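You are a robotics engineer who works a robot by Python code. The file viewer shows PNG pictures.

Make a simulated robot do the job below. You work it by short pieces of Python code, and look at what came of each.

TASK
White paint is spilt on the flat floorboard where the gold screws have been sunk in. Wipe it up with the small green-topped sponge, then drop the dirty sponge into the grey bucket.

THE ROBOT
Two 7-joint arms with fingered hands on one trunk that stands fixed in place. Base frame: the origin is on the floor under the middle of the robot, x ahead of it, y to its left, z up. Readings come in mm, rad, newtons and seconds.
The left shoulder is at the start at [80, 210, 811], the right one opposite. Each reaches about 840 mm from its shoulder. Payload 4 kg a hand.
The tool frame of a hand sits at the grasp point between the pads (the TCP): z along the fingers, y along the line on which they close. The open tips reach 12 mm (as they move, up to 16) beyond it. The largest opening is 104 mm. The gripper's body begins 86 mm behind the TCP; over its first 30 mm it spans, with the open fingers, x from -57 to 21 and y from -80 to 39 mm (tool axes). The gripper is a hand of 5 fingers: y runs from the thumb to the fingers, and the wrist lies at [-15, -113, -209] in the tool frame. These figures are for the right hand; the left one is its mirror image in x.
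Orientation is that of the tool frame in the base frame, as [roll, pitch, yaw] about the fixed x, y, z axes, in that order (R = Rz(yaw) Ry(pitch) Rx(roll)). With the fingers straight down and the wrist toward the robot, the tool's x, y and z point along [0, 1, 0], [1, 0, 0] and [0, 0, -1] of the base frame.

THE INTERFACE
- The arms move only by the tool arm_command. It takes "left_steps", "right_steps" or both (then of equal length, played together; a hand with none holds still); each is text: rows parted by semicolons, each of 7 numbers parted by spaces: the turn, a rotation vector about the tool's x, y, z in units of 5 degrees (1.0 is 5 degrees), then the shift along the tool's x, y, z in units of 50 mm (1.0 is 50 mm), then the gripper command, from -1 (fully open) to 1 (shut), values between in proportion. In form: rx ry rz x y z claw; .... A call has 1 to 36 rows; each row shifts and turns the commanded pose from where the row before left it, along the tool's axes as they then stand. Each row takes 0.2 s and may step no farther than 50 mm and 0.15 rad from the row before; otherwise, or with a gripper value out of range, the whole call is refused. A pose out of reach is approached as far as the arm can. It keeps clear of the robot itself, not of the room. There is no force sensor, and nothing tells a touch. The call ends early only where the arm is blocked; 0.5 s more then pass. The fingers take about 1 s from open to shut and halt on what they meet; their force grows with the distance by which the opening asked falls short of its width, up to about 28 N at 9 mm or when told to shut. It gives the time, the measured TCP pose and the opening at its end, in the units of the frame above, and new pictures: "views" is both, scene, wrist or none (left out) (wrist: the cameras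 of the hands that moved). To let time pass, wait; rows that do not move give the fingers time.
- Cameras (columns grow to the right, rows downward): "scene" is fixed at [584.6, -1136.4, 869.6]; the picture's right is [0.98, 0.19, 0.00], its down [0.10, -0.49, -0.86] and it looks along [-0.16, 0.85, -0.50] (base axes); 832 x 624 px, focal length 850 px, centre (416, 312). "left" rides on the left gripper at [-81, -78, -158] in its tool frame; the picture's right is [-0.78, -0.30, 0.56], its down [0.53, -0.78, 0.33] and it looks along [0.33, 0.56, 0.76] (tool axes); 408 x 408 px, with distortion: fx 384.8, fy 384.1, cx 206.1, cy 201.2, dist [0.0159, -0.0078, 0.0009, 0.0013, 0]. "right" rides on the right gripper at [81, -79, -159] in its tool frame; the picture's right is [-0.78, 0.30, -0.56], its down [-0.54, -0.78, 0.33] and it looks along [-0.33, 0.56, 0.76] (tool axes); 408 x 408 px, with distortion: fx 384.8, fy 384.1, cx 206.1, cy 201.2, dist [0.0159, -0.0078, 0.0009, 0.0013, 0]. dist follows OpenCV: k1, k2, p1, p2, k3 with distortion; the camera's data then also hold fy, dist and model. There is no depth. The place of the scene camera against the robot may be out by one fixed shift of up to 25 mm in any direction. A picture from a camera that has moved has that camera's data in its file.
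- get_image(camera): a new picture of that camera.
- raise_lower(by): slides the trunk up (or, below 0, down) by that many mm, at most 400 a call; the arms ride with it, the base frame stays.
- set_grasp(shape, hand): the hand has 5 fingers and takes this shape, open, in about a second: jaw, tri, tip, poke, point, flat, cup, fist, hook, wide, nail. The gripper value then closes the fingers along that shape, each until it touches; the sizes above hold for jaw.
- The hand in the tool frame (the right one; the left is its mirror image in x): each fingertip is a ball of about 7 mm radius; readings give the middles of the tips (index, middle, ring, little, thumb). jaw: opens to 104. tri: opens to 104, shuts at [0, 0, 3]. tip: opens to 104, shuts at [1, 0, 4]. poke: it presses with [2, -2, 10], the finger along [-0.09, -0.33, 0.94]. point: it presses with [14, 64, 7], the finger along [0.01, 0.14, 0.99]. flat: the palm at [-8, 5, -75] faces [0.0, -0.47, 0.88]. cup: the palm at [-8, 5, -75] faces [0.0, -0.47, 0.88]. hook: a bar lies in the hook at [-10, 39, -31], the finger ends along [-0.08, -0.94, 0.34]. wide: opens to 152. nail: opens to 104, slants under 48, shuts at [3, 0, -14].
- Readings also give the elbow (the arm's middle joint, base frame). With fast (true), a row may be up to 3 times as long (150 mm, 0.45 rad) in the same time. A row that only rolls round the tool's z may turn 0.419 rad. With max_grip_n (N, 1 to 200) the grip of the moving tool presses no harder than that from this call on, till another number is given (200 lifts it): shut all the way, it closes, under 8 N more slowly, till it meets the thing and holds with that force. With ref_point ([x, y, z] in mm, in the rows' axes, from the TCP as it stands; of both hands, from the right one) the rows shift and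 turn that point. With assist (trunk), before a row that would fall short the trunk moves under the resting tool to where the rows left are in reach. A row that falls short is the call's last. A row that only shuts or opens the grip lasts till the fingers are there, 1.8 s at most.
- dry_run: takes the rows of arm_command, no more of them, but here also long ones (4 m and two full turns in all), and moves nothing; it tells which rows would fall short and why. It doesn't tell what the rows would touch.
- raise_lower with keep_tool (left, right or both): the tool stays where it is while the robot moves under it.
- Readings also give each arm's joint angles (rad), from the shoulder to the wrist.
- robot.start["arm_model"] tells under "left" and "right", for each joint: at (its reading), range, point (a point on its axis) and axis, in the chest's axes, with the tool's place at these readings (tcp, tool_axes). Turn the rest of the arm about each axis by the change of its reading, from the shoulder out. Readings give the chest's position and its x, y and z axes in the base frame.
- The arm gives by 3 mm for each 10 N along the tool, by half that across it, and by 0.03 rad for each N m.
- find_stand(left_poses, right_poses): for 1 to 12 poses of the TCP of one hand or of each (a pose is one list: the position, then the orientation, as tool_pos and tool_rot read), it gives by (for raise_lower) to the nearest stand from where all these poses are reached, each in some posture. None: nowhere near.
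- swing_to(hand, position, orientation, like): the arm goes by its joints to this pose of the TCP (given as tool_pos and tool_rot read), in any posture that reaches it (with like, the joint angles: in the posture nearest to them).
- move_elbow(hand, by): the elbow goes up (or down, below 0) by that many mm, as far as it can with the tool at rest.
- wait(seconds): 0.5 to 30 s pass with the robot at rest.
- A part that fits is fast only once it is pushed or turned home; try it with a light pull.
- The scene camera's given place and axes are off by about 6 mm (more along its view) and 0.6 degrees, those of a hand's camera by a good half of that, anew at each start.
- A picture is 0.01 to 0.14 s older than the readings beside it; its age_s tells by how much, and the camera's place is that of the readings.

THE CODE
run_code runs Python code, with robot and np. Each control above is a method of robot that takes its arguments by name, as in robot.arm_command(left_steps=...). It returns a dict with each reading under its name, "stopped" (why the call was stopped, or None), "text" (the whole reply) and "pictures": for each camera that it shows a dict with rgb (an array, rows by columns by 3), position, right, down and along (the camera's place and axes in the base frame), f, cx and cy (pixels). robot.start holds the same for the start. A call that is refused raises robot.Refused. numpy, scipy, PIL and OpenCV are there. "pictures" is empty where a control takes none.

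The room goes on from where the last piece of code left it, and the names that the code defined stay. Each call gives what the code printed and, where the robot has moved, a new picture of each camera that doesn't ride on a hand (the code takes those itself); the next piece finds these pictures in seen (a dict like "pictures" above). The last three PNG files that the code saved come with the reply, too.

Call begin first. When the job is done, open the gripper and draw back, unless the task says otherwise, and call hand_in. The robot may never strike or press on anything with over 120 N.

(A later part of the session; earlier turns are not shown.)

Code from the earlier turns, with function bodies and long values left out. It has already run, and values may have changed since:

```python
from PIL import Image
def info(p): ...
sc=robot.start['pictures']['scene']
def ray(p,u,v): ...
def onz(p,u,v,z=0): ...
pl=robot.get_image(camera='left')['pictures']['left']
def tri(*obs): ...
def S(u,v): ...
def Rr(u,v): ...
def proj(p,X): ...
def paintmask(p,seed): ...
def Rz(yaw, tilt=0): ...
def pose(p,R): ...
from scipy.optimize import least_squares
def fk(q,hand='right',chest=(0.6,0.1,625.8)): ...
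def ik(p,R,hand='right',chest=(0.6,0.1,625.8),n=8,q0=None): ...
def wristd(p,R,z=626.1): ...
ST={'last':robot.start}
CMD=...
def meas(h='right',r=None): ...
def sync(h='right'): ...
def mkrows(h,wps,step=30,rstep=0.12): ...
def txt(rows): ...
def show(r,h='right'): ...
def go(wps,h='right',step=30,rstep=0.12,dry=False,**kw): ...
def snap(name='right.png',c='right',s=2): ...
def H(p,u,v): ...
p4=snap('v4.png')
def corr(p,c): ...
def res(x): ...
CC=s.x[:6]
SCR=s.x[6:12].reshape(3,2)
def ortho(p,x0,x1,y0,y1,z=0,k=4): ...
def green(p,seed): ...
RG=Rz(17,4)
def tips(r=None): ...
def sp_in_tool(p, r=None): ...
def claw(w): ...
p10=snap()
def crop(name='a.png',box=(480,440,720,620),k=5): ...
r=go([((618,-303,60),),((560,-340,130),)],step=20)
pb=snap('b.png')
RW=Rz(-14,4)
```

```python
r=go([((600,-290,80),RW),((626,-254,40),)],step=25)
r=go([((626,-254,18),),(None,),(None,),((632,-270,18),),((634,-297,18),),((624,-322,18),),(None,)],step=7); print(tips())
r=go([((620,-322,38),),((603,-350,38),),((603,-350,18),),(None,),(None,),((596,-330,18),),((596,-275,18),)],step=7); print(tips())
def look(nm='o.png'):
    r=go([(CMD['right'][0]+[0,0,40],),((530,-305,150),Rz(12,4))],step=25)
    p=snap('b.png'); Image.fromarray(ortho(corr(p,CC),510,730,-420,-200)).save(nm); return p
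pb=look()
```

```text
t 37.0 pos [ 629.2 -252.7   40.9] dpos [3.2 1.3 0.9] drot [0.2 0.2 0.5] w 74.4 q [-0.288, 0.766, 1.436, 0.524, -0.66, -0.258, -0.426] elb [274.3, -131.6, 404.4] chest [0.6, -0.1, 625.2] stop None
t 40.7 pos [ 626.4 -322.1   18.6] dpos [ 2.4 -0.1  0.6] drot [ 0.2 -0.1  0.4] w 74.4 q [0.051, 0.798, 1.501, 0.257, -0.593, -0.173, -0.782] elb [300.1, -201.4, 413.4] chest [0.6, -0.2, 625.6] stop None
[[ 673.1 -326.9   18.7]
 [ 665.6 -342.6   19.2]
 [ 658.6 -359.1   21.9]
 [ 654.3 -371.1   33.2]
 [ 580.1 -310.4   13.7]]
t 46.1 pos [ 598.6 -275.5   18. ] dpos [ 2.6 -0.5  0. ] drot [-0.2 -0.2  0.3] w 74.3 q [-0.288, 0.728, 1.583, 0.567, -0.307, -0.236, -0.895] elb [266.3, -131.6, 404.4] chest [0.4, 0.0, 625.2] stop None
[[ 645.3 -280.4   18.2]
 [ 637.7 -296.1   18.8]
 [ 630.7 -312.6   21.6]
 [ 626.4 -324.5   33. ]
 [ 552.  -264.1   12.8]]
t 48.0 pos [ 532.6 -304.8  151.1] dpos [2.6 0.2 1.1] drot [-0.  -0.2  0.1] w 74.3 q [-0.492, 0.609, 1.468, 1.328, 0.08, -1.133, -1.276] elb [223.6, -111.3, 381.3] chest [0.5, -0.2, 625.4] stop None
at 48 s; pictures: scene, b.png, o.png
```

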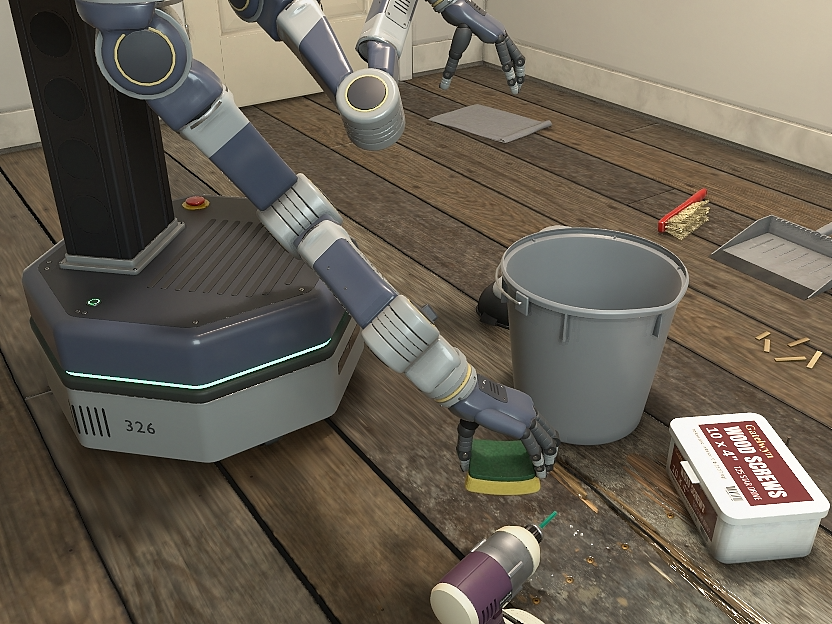

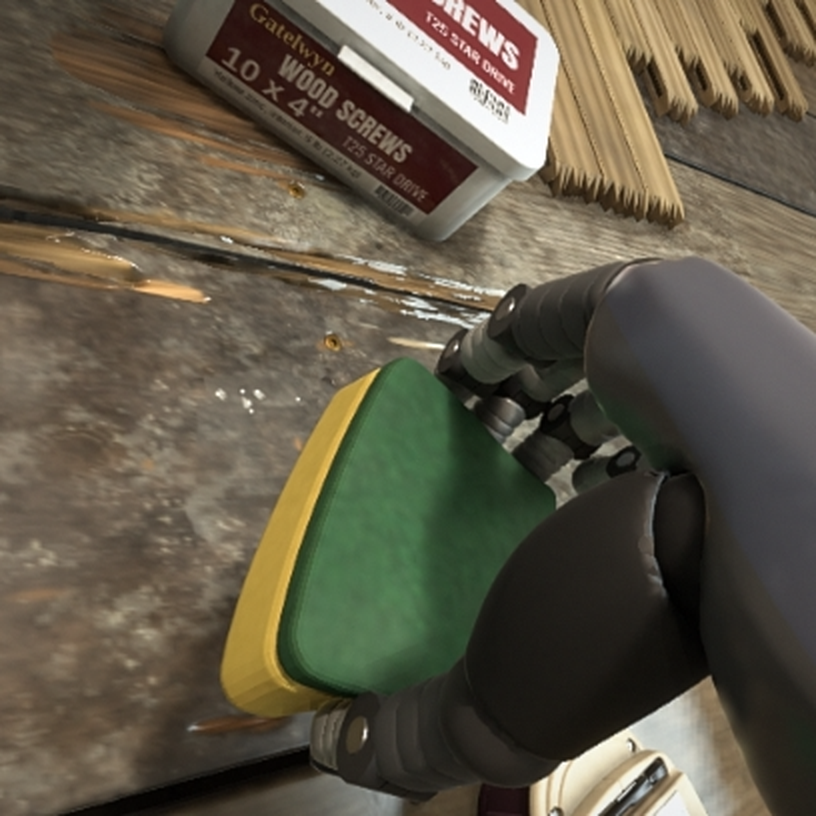

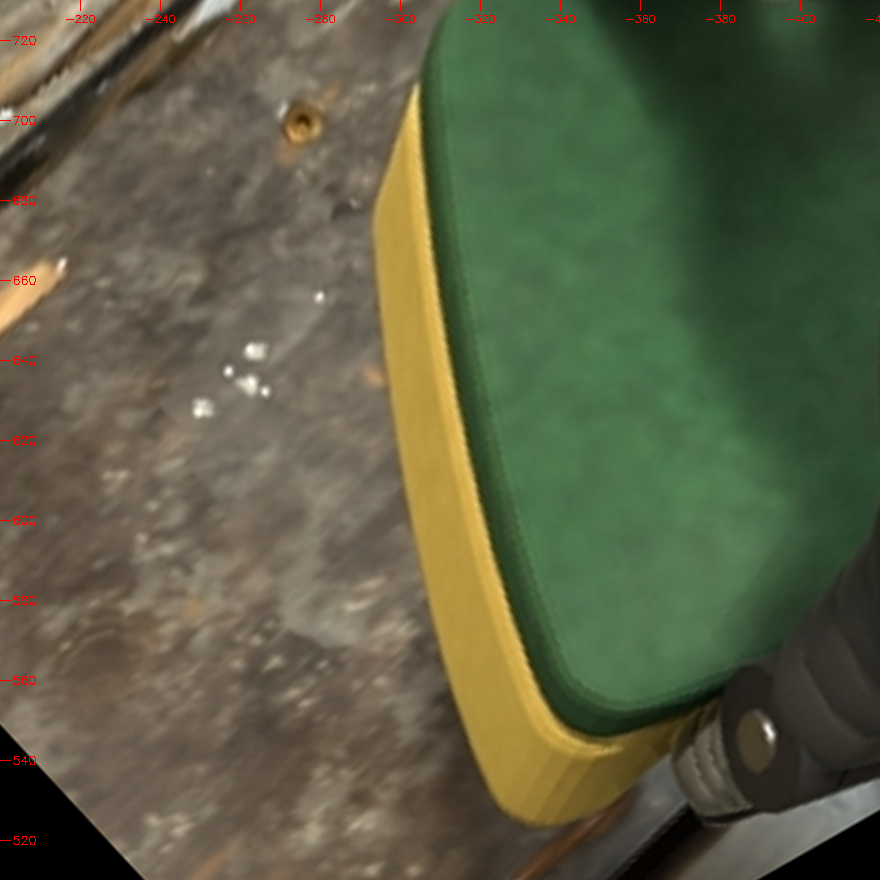

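```python
r=go([((600,-275,80),RW),((628,-246,38),)],step=25)
r=go([((628,-246,18),),(None,),((633,-270,18),),((634,-297,18),),((624,-325,18),),((606,-354,18),),((590,-352,18),)],step=6); print(tips())
r=go([((594,-262,18),),((615,-246,18),),((630,-250,18),),((632,-290,18),),((616,-325,18),)],step=6.5); print(tips())
def look(nm='o.png'):
    r=go([(CMD['right'][0]+[-3,0,40],),((560,-300,140),),((540,-335,270),Rz(-8,4))],step=25)
    p=snap('b.png'); Image.fromarray(ortho(corr(p,CC),510,730,-420,-200)).save(nm); return p
pb=look(); crop()
```

```text
t 50.6 pos [ 628.7 -244.2   36.8] dpos [ 0.7  1.8 -1.2] drot [0.1 0.2 0.3] w 74.3 q [-0.295, 0.843, 1.74, 0.506, -0.766, -0.188, -0.621] elb [291.5, -125.3, 424.4] chest [0.7, -0.1, 625.3] stop None
t 56.8 pos [ 592.4 -352.8   18.2] dpos [ 2.4 -0.8  0.2] drot [-0.1 -0.2  0.1] w 74.1 q [-0.019, 0.81, 1.806, 0.487, -0.209, -0.3, -1.422] elb [298.2, -186.5, 422.9] chest [0.4, -0.2, 625.3] stop None
[[ 639.1 -357.9   18.4]
 [ 632.5 -374.2   17.7]
 [ 624.3 -390.    21.7]
 [ 618.7 -402.2   33.8]
 [ 546.7 -340.    12.7]]
t 64.1 pos [ 618.4 -325.4   17.5] dpos [ 2.4 -0.4 -0.5] drot [ 0.2 -0.   0.1] w 74.0 q [0.038, 0.88, 2.108, 0.339, -0.518, -0.157, -1.456] elb [316.8, -203.4, 440.3] chest [1.5, 0.0, 625.6] stop None
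[[ 665.1 -330.5   17.6]
 [ 657.8 -346.4   18.5]
 [ 650.4 -362.6   20.8]
 [ 644.7 -374.8   32.8]
 [ 572.7 -312.6   12.2]]
t 69.6 pos [ 539.5 -336.5  271.1] dpos [-0.5 -1.5  1.1] drot [-0.1 -0.1  0.1] w 74.0 q [-0.131, 0.41, 0.637, 1.625, 0.028, -1.286, -0.41] elb [183.1, -181.1, 341.4] chest [2.0, 0.9, 624.1] stop None
at 70 s; pictures: scene, b.png, o.png, a.png
```

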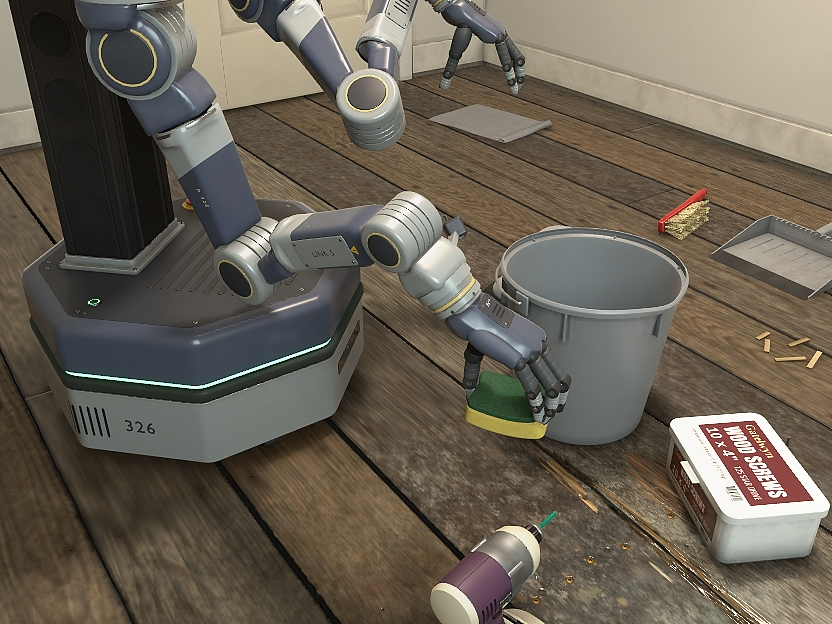

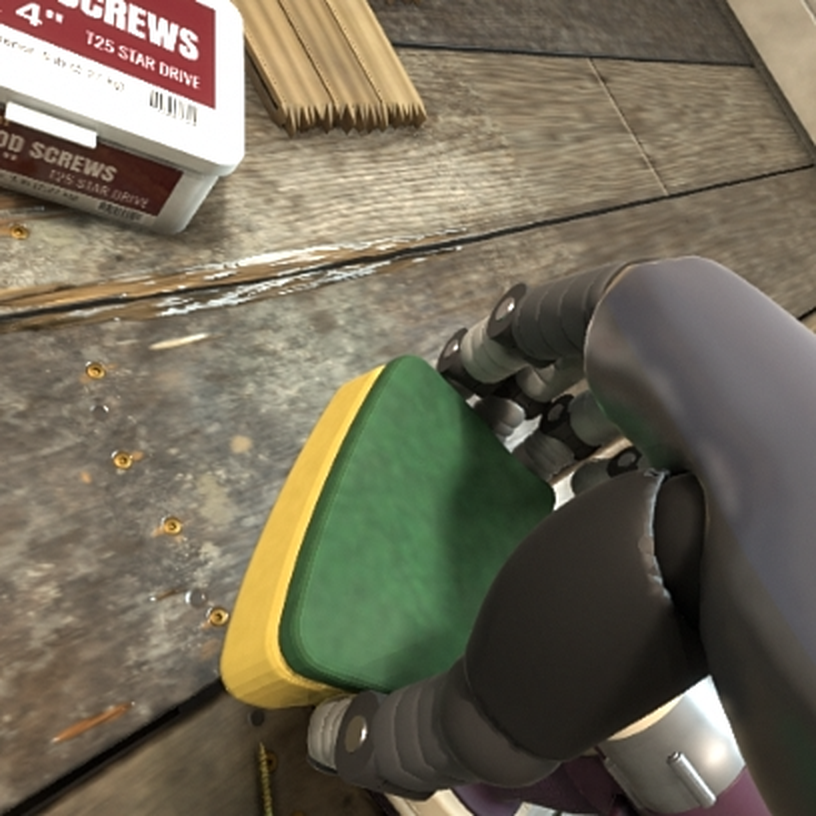

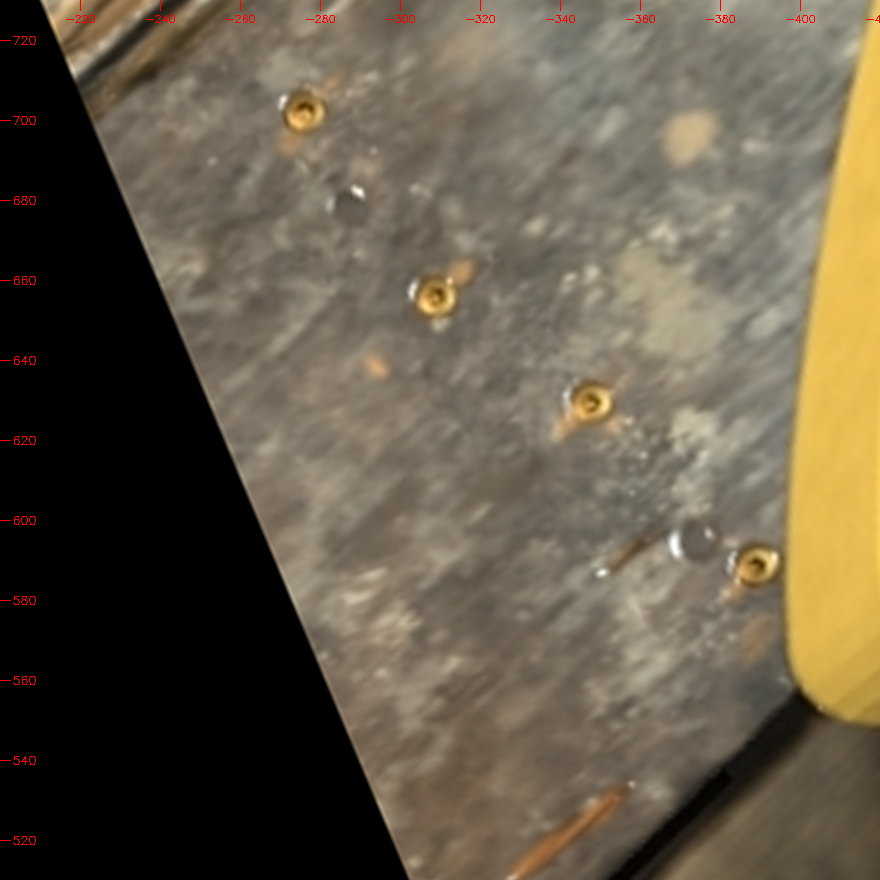

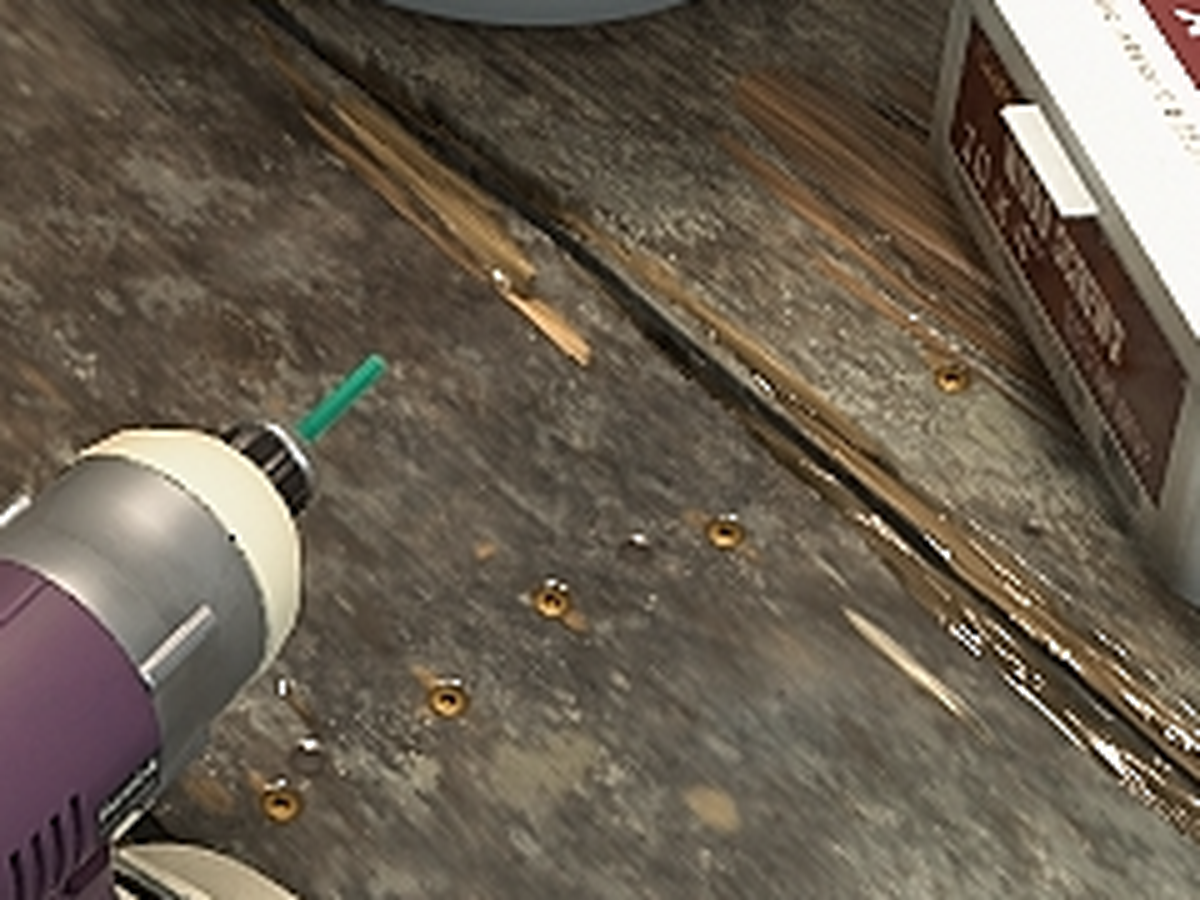

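```python
r=go([((560,-300,140),RW),((610,-275,70),),((628,-246,38),)],step=25)
r=go([((628,-246,18),),((634,-270,18),),((635,-297,18),),((626,-322,18),),((635,-297,18),),((626,-322,18),),((606,-354,18),),((590,-352,18),)],step=7.5); print(tips())
r=go([((594,-262,18),),((618,-262,18),),((618,-320,18),),((612,-320,45),)],step=7.5); print(tips())
r=go([((580,-345,105),Rz(-8,4))],step=20); c1=snap('b.png')
r=go([((560,-310,130),Rz(-4,4))],step=20); c2=snap('c.png')
Image.fromarray(np.hstack([ortho(corr(p,CC),520,720,-410,-210) for p in (c1,c2)])).save('o.png')
```

```text
t 72.5 pos [ 629.2 -244.2   37.6] dpos [ 1.2  1.8 -0.4] drot [ 0.1 -0.   0.1] w 74.0 q [-0.168, 0.618, 0.67, 0.504, -0.529, -0.339, 0.141] elb [238.2, -171.2, 373.6] chest [2.2, 1.1, 624.6] stop None
t 79.4 pos [ 593.  -352.8   19.4] dpos [ 3.  -0.8  1.4] drot [0.1 0.  0.3] w 74.1 q [0.087, 0.583, 0.716, 0.499, 0.03, -0.337, -0.618] elb [232.5, -210.4, 366.5] chest [2.0, 0.9, 624.3] stop None
[[ 639.7 -357.7   19.4]
 [ 632.5 -373.7   20.4]
 [ 625.1 -389.9   22.7]
 [ 619.5 -402.1   34.7]
 [ 547.2 -340.2   14.1]]
t 85.5 pos [ 614.6 -320.2   45.6] dpos [ 2.6 -0.2  0.6] drot [0.  0.1 0.1] w 74.1 q [-0.07, 0.606, 0.831, 0.593, -0.19, -0.391, -0.414] elb [237.7, -183.9, 369.8] chest [2.2, 0.9, 624.4] stop None
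[[ 661.3 -325.2   45.6]
 [ 654.1 -341.2   46.6]
 [ 646.6 -357.3   48.9]
 [ 641.  -369.6   61. ]
 [ 568.9 -307.5   40.3]]
t 86.8 pos [ 581.  -344.8  103.5] dpos [ 1.   0.2 -1.5] drot [ 0.1 -0.1  0.3] w 74.1 q [-0.105, 0.466, 0.773, 1.0, 0.077, -0.721, -0.623] elb [199.9, -184.8, 351.2] chest [2.1, 0.9, 624.4] stop None
t 87.7 pos [ 560.9 -309.9  129. ] dpos [ 0.9  0.1 -1. ] drot [-0.2 -0.   0.1] w 74.1 q [-0.234, 0.354, 0.752, 1.211, 0.106, -0.829, -0.546] elb [166.8, -176.8, 338.8] chest [2.0, 1.0, 624.4] stop None
at 88 s; pictures: scene, b.png, c.png, o.png
```

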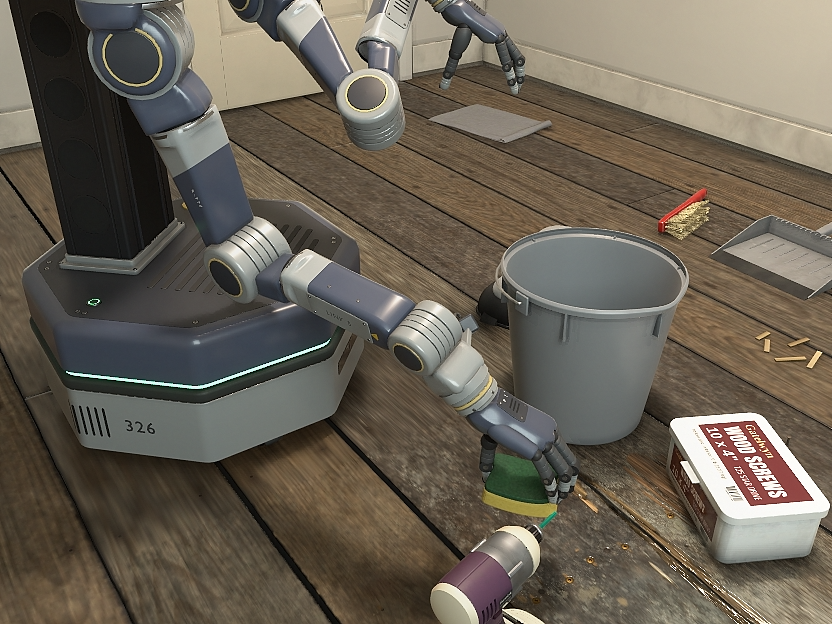

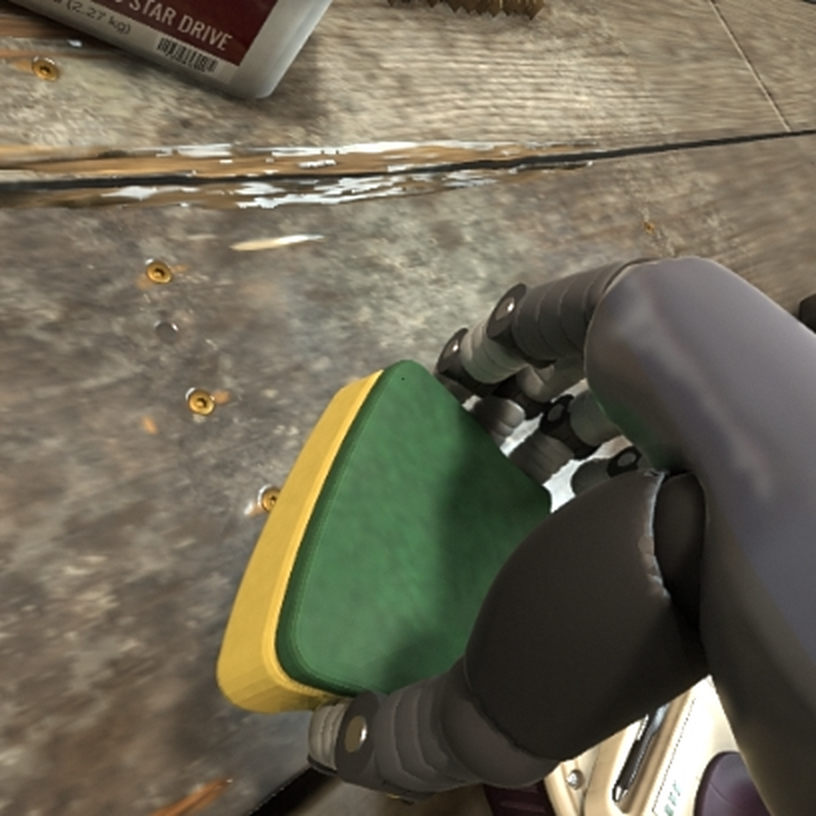

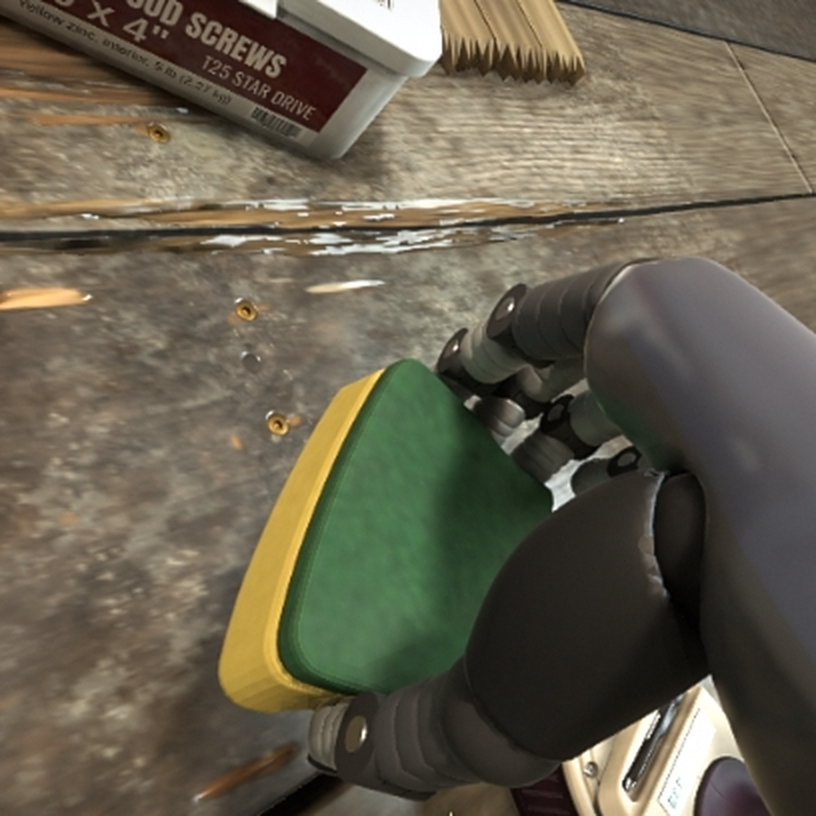

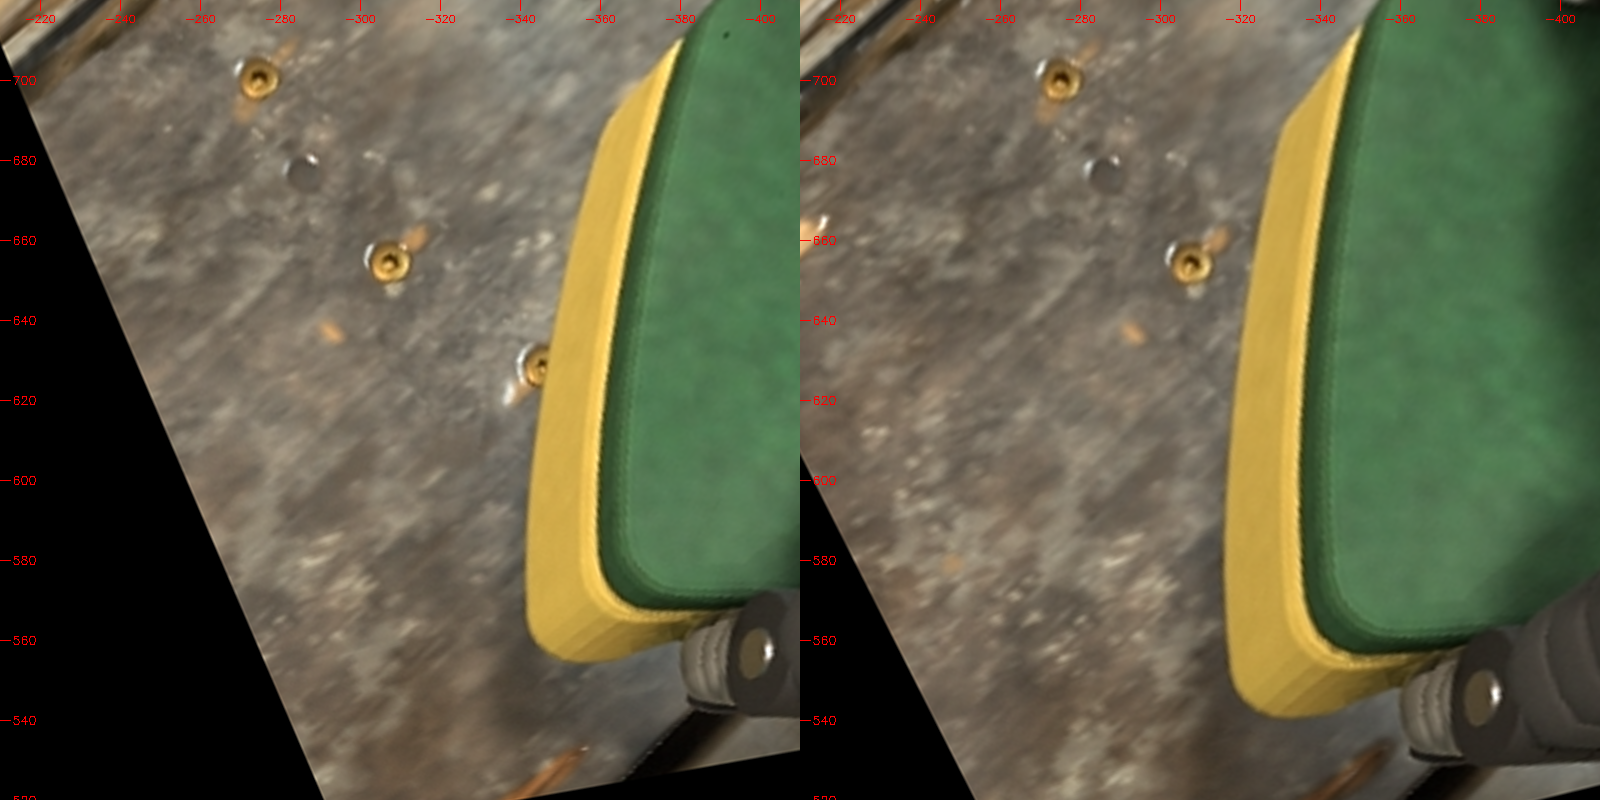

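```python
so=[(S(863,722),SCR[0]),(S(1220,506),SCR[1]),(S(1402,382),SCR[2])]
def rs(c): return np.r_[np.concatenate([proj(corr(sc,c),[*P,0])[0]-[o[1],o[2]] for o,P in so])/0.5,c[:3]/14,c[3:]/0.4]
CS=least_squares(rs,np.zeros(6)).x; print(CS.round(1)); scc=corr(sc,CS)
rim=[H(pl,u,v) for u,v in [(388,370),(440,220),(530,155),(600,132),(700,185),(733,270),(718,360),(650,455),(540,485),(440,468)]]+[(scc,u,v) for u,v in [(502,265),(590,229),(688,280),(600,313),(530,295),(540,235),(655,243),(660,308)]]
def rb(x): return [np.hypot(*(onz(p,u,v,x[2])[:2]-x[:2]))-x[3] for p,u,v in rim]
s=least_squares(rb,[620,50,260,135]); print(s.x.round(),np.round(s.fun)); BK=s.x
r=go([((545,-290,250),Rz(0,4)),((540,-270,370),Rz(5,4))],step=25)
snap()
```

```text
[-7.1  9.2 -0.5 -0.4  0.3  0.7]
[631.  34. 260. 140.] [-3. -1. -1.  7. -3. -1.  4. 11.  1.  3. -3. -0. -0. -4. -6. -6.  2.  2.]
t 90.2 pos [ 540.9 -272.9  373.6] dpos [ 0.9 -2.9  3.6] drot [ 0.1 -0.1  0.2] w 74.1 q [-0.237, 0.63, 0.656, 1.775, -0.024, -1.651, -0.545] elb [238.0, -161.6, 375.3] chest [2.1, -0.3, 625.0] stop None
at 90 s; pictures: scene, right.png
```

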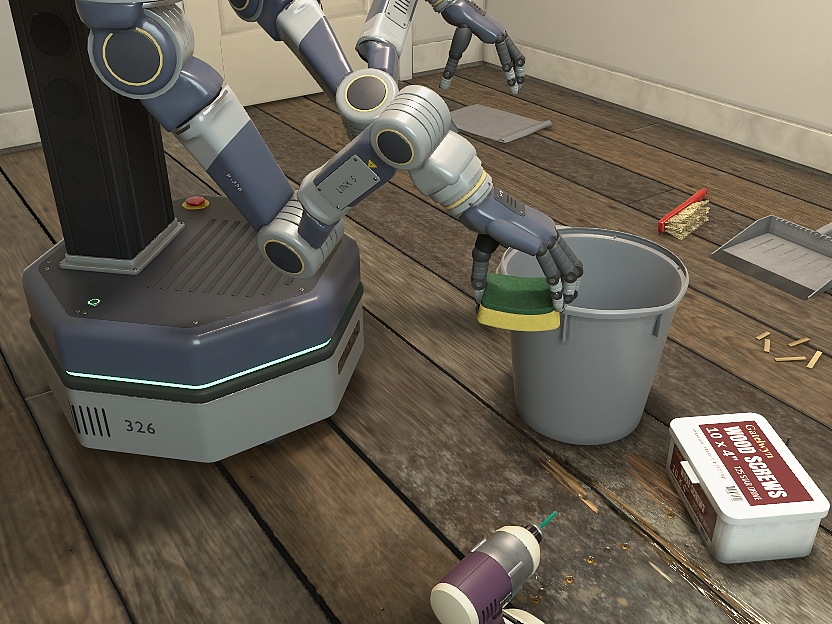

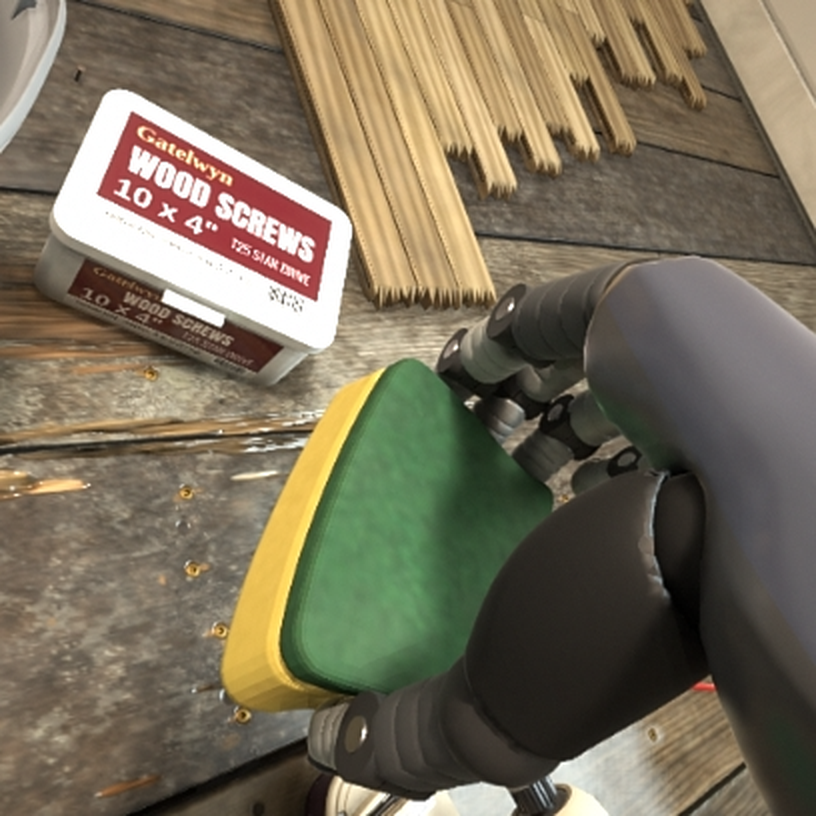

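```python
r=robot.move_elbow(hand='left',by=-90); ST['last']=r; show(r,'left')
RB=Rz(22,4)
go([((590,-120,360),Rz(14,4)),((628,30,340),RB),((628,30,200),)],step=25,dry=True)
r=go([((590,-120,360),Rz(14,4)),((628,30,340),RB)],step=25)
pk=snap()
```

```text
t 90.6 pos [423.  259.6 467. ] dpos [ 0.4  0.2 -0.3] drot [-0.1 -0.  -0. ] w 103.8 q [-0.609, 1.114, 1.021, 2.178, -0.733, -2.011, -0.995] elb [285.0, 47.4, 483.0] chest [2.1, -0.3, 625.1] stop None
every row is in reach
right fingertips at the last pose, as now bent (base frame): [[669.0, 54.0, 199.0], [673.0, 37.0, 199.0], [676.0, 20.0, 202.0], [680.0, 6.0, 214.0], [584.0, 14.0, 194.0]]
t 94.0 pos [629.1  29.3 338.8] dpos [ 1.1 -0.7 -1.2] drot [-0.2 -0.2  0.1] w 74.1 q [-0.623, 0.84, 0.422, 1.176, -0.213, -1.239, -0.182] elb [246.2, -81.4, 413.7] chest [2.2, 0.1, 625.0] stop None
at 94 s; pictures: scene, right.png
```

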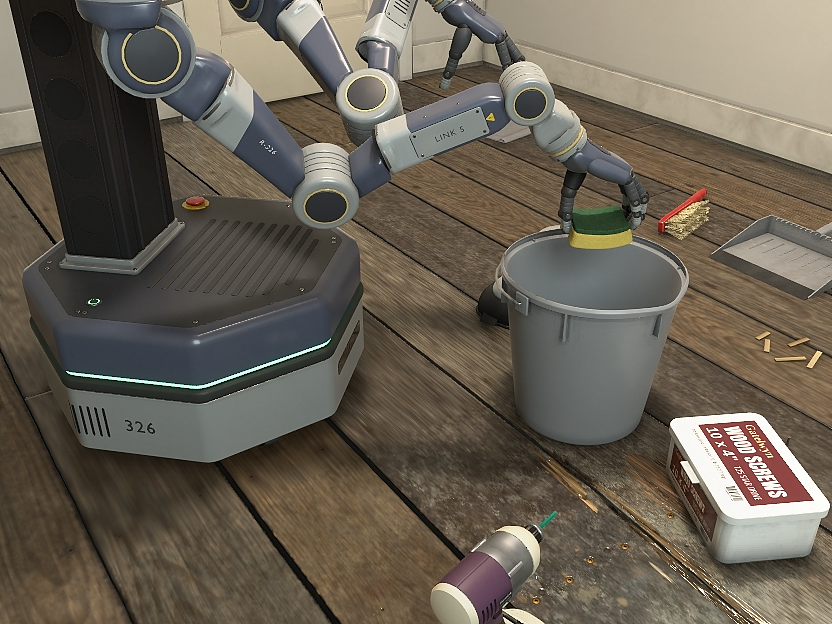

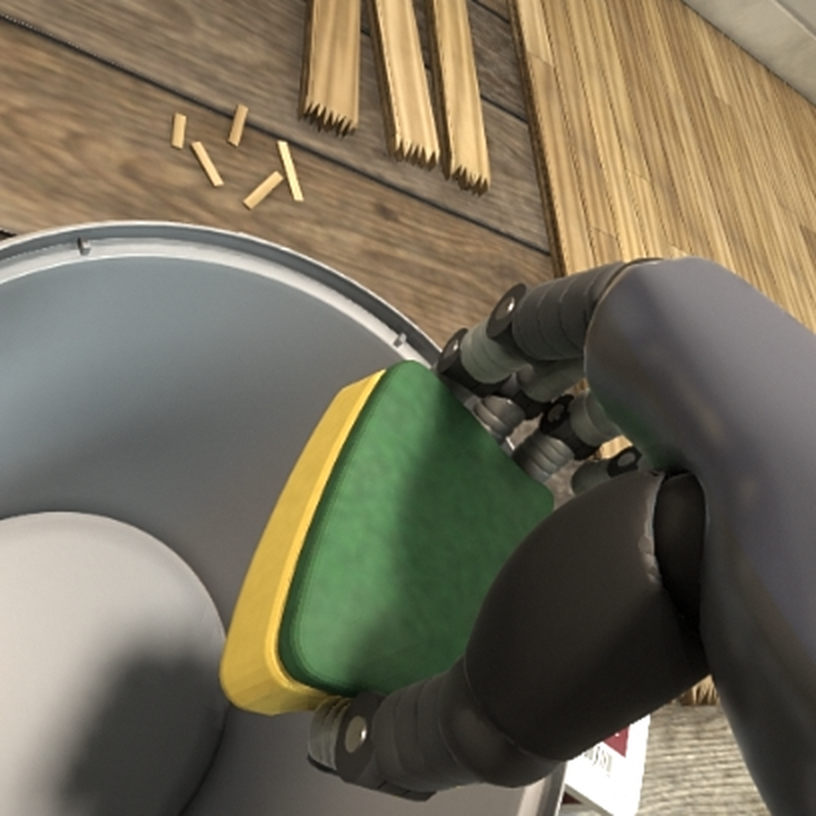

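```python
q=corr(pk,CC); print([round(np.hypot(*(onz(*H(q,u,v),260)[:2]-BK[:2]))) for u,v in [(5,240),(140,222),(300,260),(430,340),(565,790)]])
r=go([((628,30,205),)],step=20)
r=go([(None,None,claw(118)),(None,),(None,),(None,)]); print(r['right_fingertips'])
snap('a.png')
r=go([((628,30,350),)],step=25)
r=go([((570,-10,400),Rz(10,-5))],step=25)
snap()
```

```text
[138, 138, 136, 141, 143]
t 95.8 pos [630.2  32.5 205.6] dpos [2.2 2.5 0.6] drot [-0.  -0.2  0.2] w 74.1 q [-0.595, 0.702, 0.424, 0.923, -0.164, -0.864, -0.166] elb [224.6, -100.6, 384.9] chest [2.2, 0.1, 625.0] stop None
t 97.3 pos [630.1  32.7 206. ] dpos [2.1 2.7 1. ] drot [-0.2 -0.2  0.1] w 118.5 q [-0.597, 0.702, 0.424, 0.925, -0.166, -0.866, -0.164] elb [224.6, -100.6, 384.9] chest [2.2, 0.1, 625.0] stop None
[[6.3, 64.9, -0.8], [-10.9, 65.7, 0.0], [-28.1, 66.2, -3.9], [-41.3, 61.1, -22.3], [-0.2, -66.7, -1.4]]
t 98.9 pos [628.6  30.5 349.4] dpos [ 0.6  0.5 -0.6] drot [-0.2 -0.2  0.1] w 118.5 q [-0.618, 0.857, 0.41, 1.185, -0.211, -1.264, -0.178] elb [247.9, -79.8, 413.3] chest [2.2, 0.1, 624.8] stop None
t 100.2 pos [570.   -7.3 400. ] dpos [0.  2.7 0. ] drot [-0.1 -0.   0.1] w 118.5 q [-0.675, 0.901, 0.421, 1.405, -0.398, -1.656, -0.026] elb [249.2, -64.8, 426.7] chest [2.2, 0.4, 624.7] stop None
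at 100 s; pictures: scene, a.png, right.png
```

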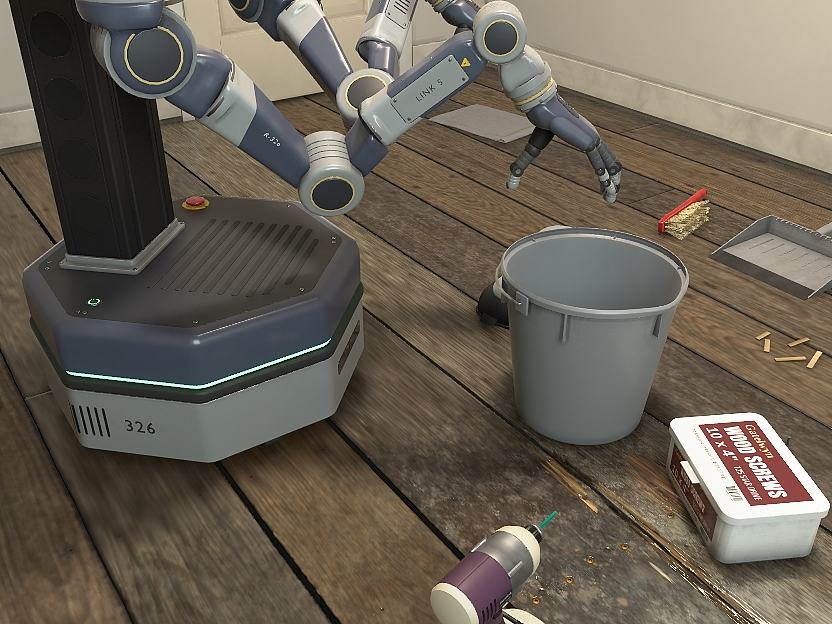

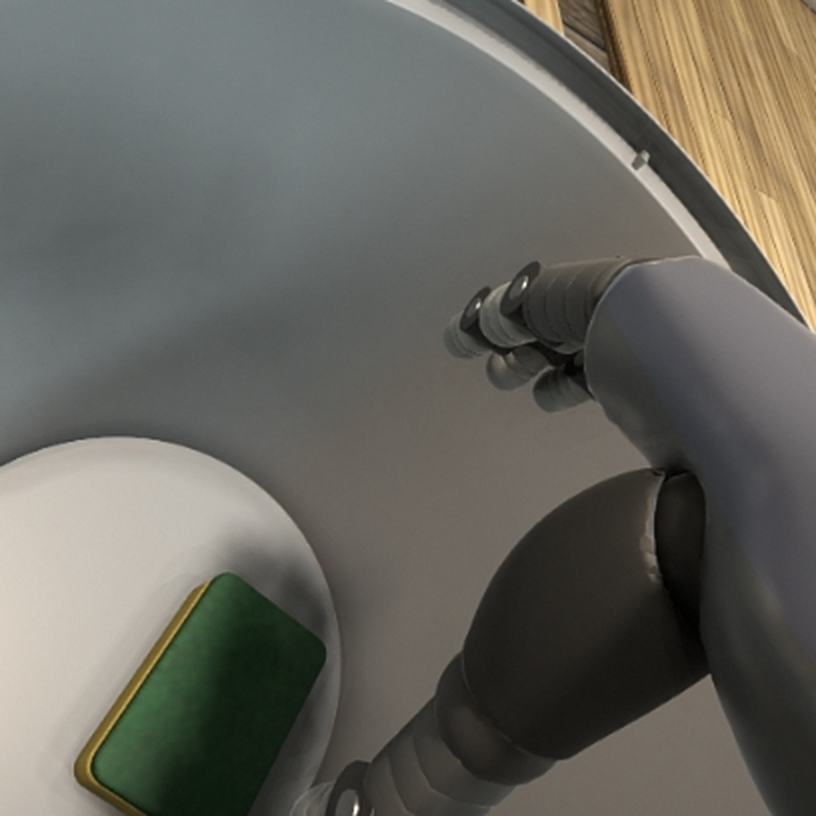

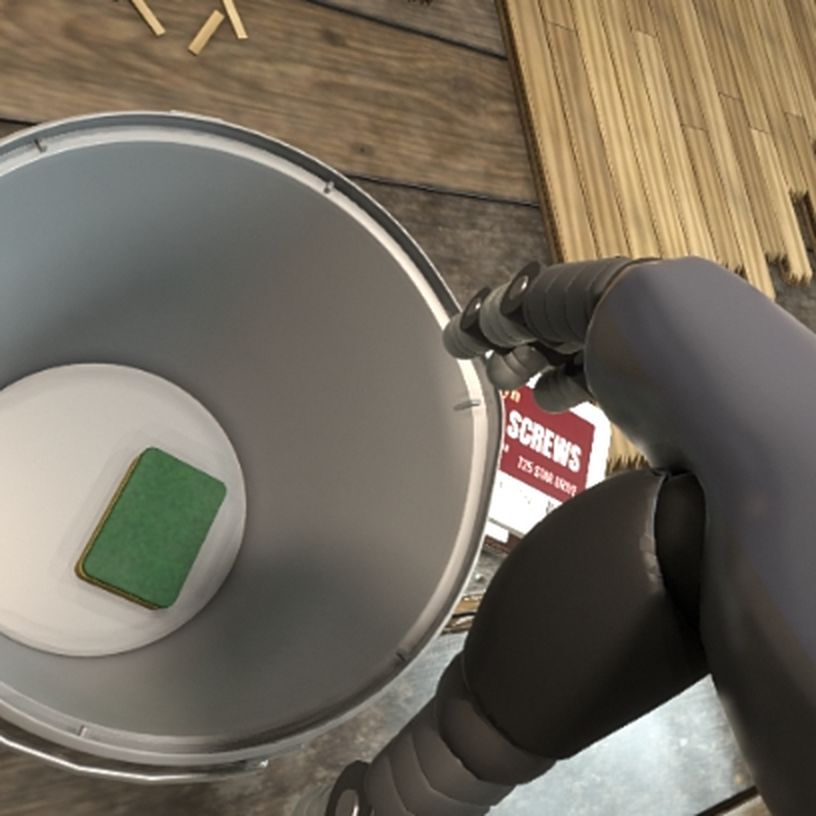

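```python
r=go([((540,-220,380),Rz(10)),((490,-300,300),),((480,-300,230),)],step=28)
f1=snap('b.png')
Image.fromarray(np.hstack([ortho(corr(p,CC),490,780,-430,-170,k=3) for p in (p4,f1)])).save('o.png')
r=go([((480,-300,360),Rz(0),-1)],step=28)
r=robot.raise_lower(by=186); ST['last']=r; sync('right'); sync('left'); show(r)
fs=robot.get_image(camera='scene')['pictures']['scene']
box=(320,380,832,624)
Image.fromarray(np.vstack([np.array(Image.fromarray(p['rgb']).crop(box).resize((1280,610),Image.LANCZOS)) for p in (sc,fs)])).save('a.png')
```

```text
t 103.9 pos [ 482.9 -299.8  229.2] dpos [ 2.9  0.2 -0.8] drot [0.2 0.2 0.2] w 118.5 q [-0.257, 0.264, 0.785, 1.686, 0.236, -1.386, -0.721] elb [141.3, -181.1, 333.1] chest [1.2, 0.1, 625.3] stop None
t 105.4 pos [ 479.9 -300.1  359.8] dpos [-0.1 -0.1 -0.2] drot [ 0.2 -0.1  0.1] w 151.7 q [-0.25, 0.541, 0.75, 1.929, -0.044, -1.759, -0.557] elb [214.8, -163.4, 362.8] chest [1.0, 1.1, 625.0] stop None
t 108.2 pos [ 481.3 -301.9  545.5] dpos [0. 0. 0.] drot [0. 0. 0.] w 151.7 q [-0.241, 0.543, 0.742, 1.925, -0.04, -1.763, -0.557] elb [214.7, -163.0, 547.0] chest [2.1, -0.6, 810.2] stop None
at 108 s; pictures: scene, b.png, o.png, a.png
```

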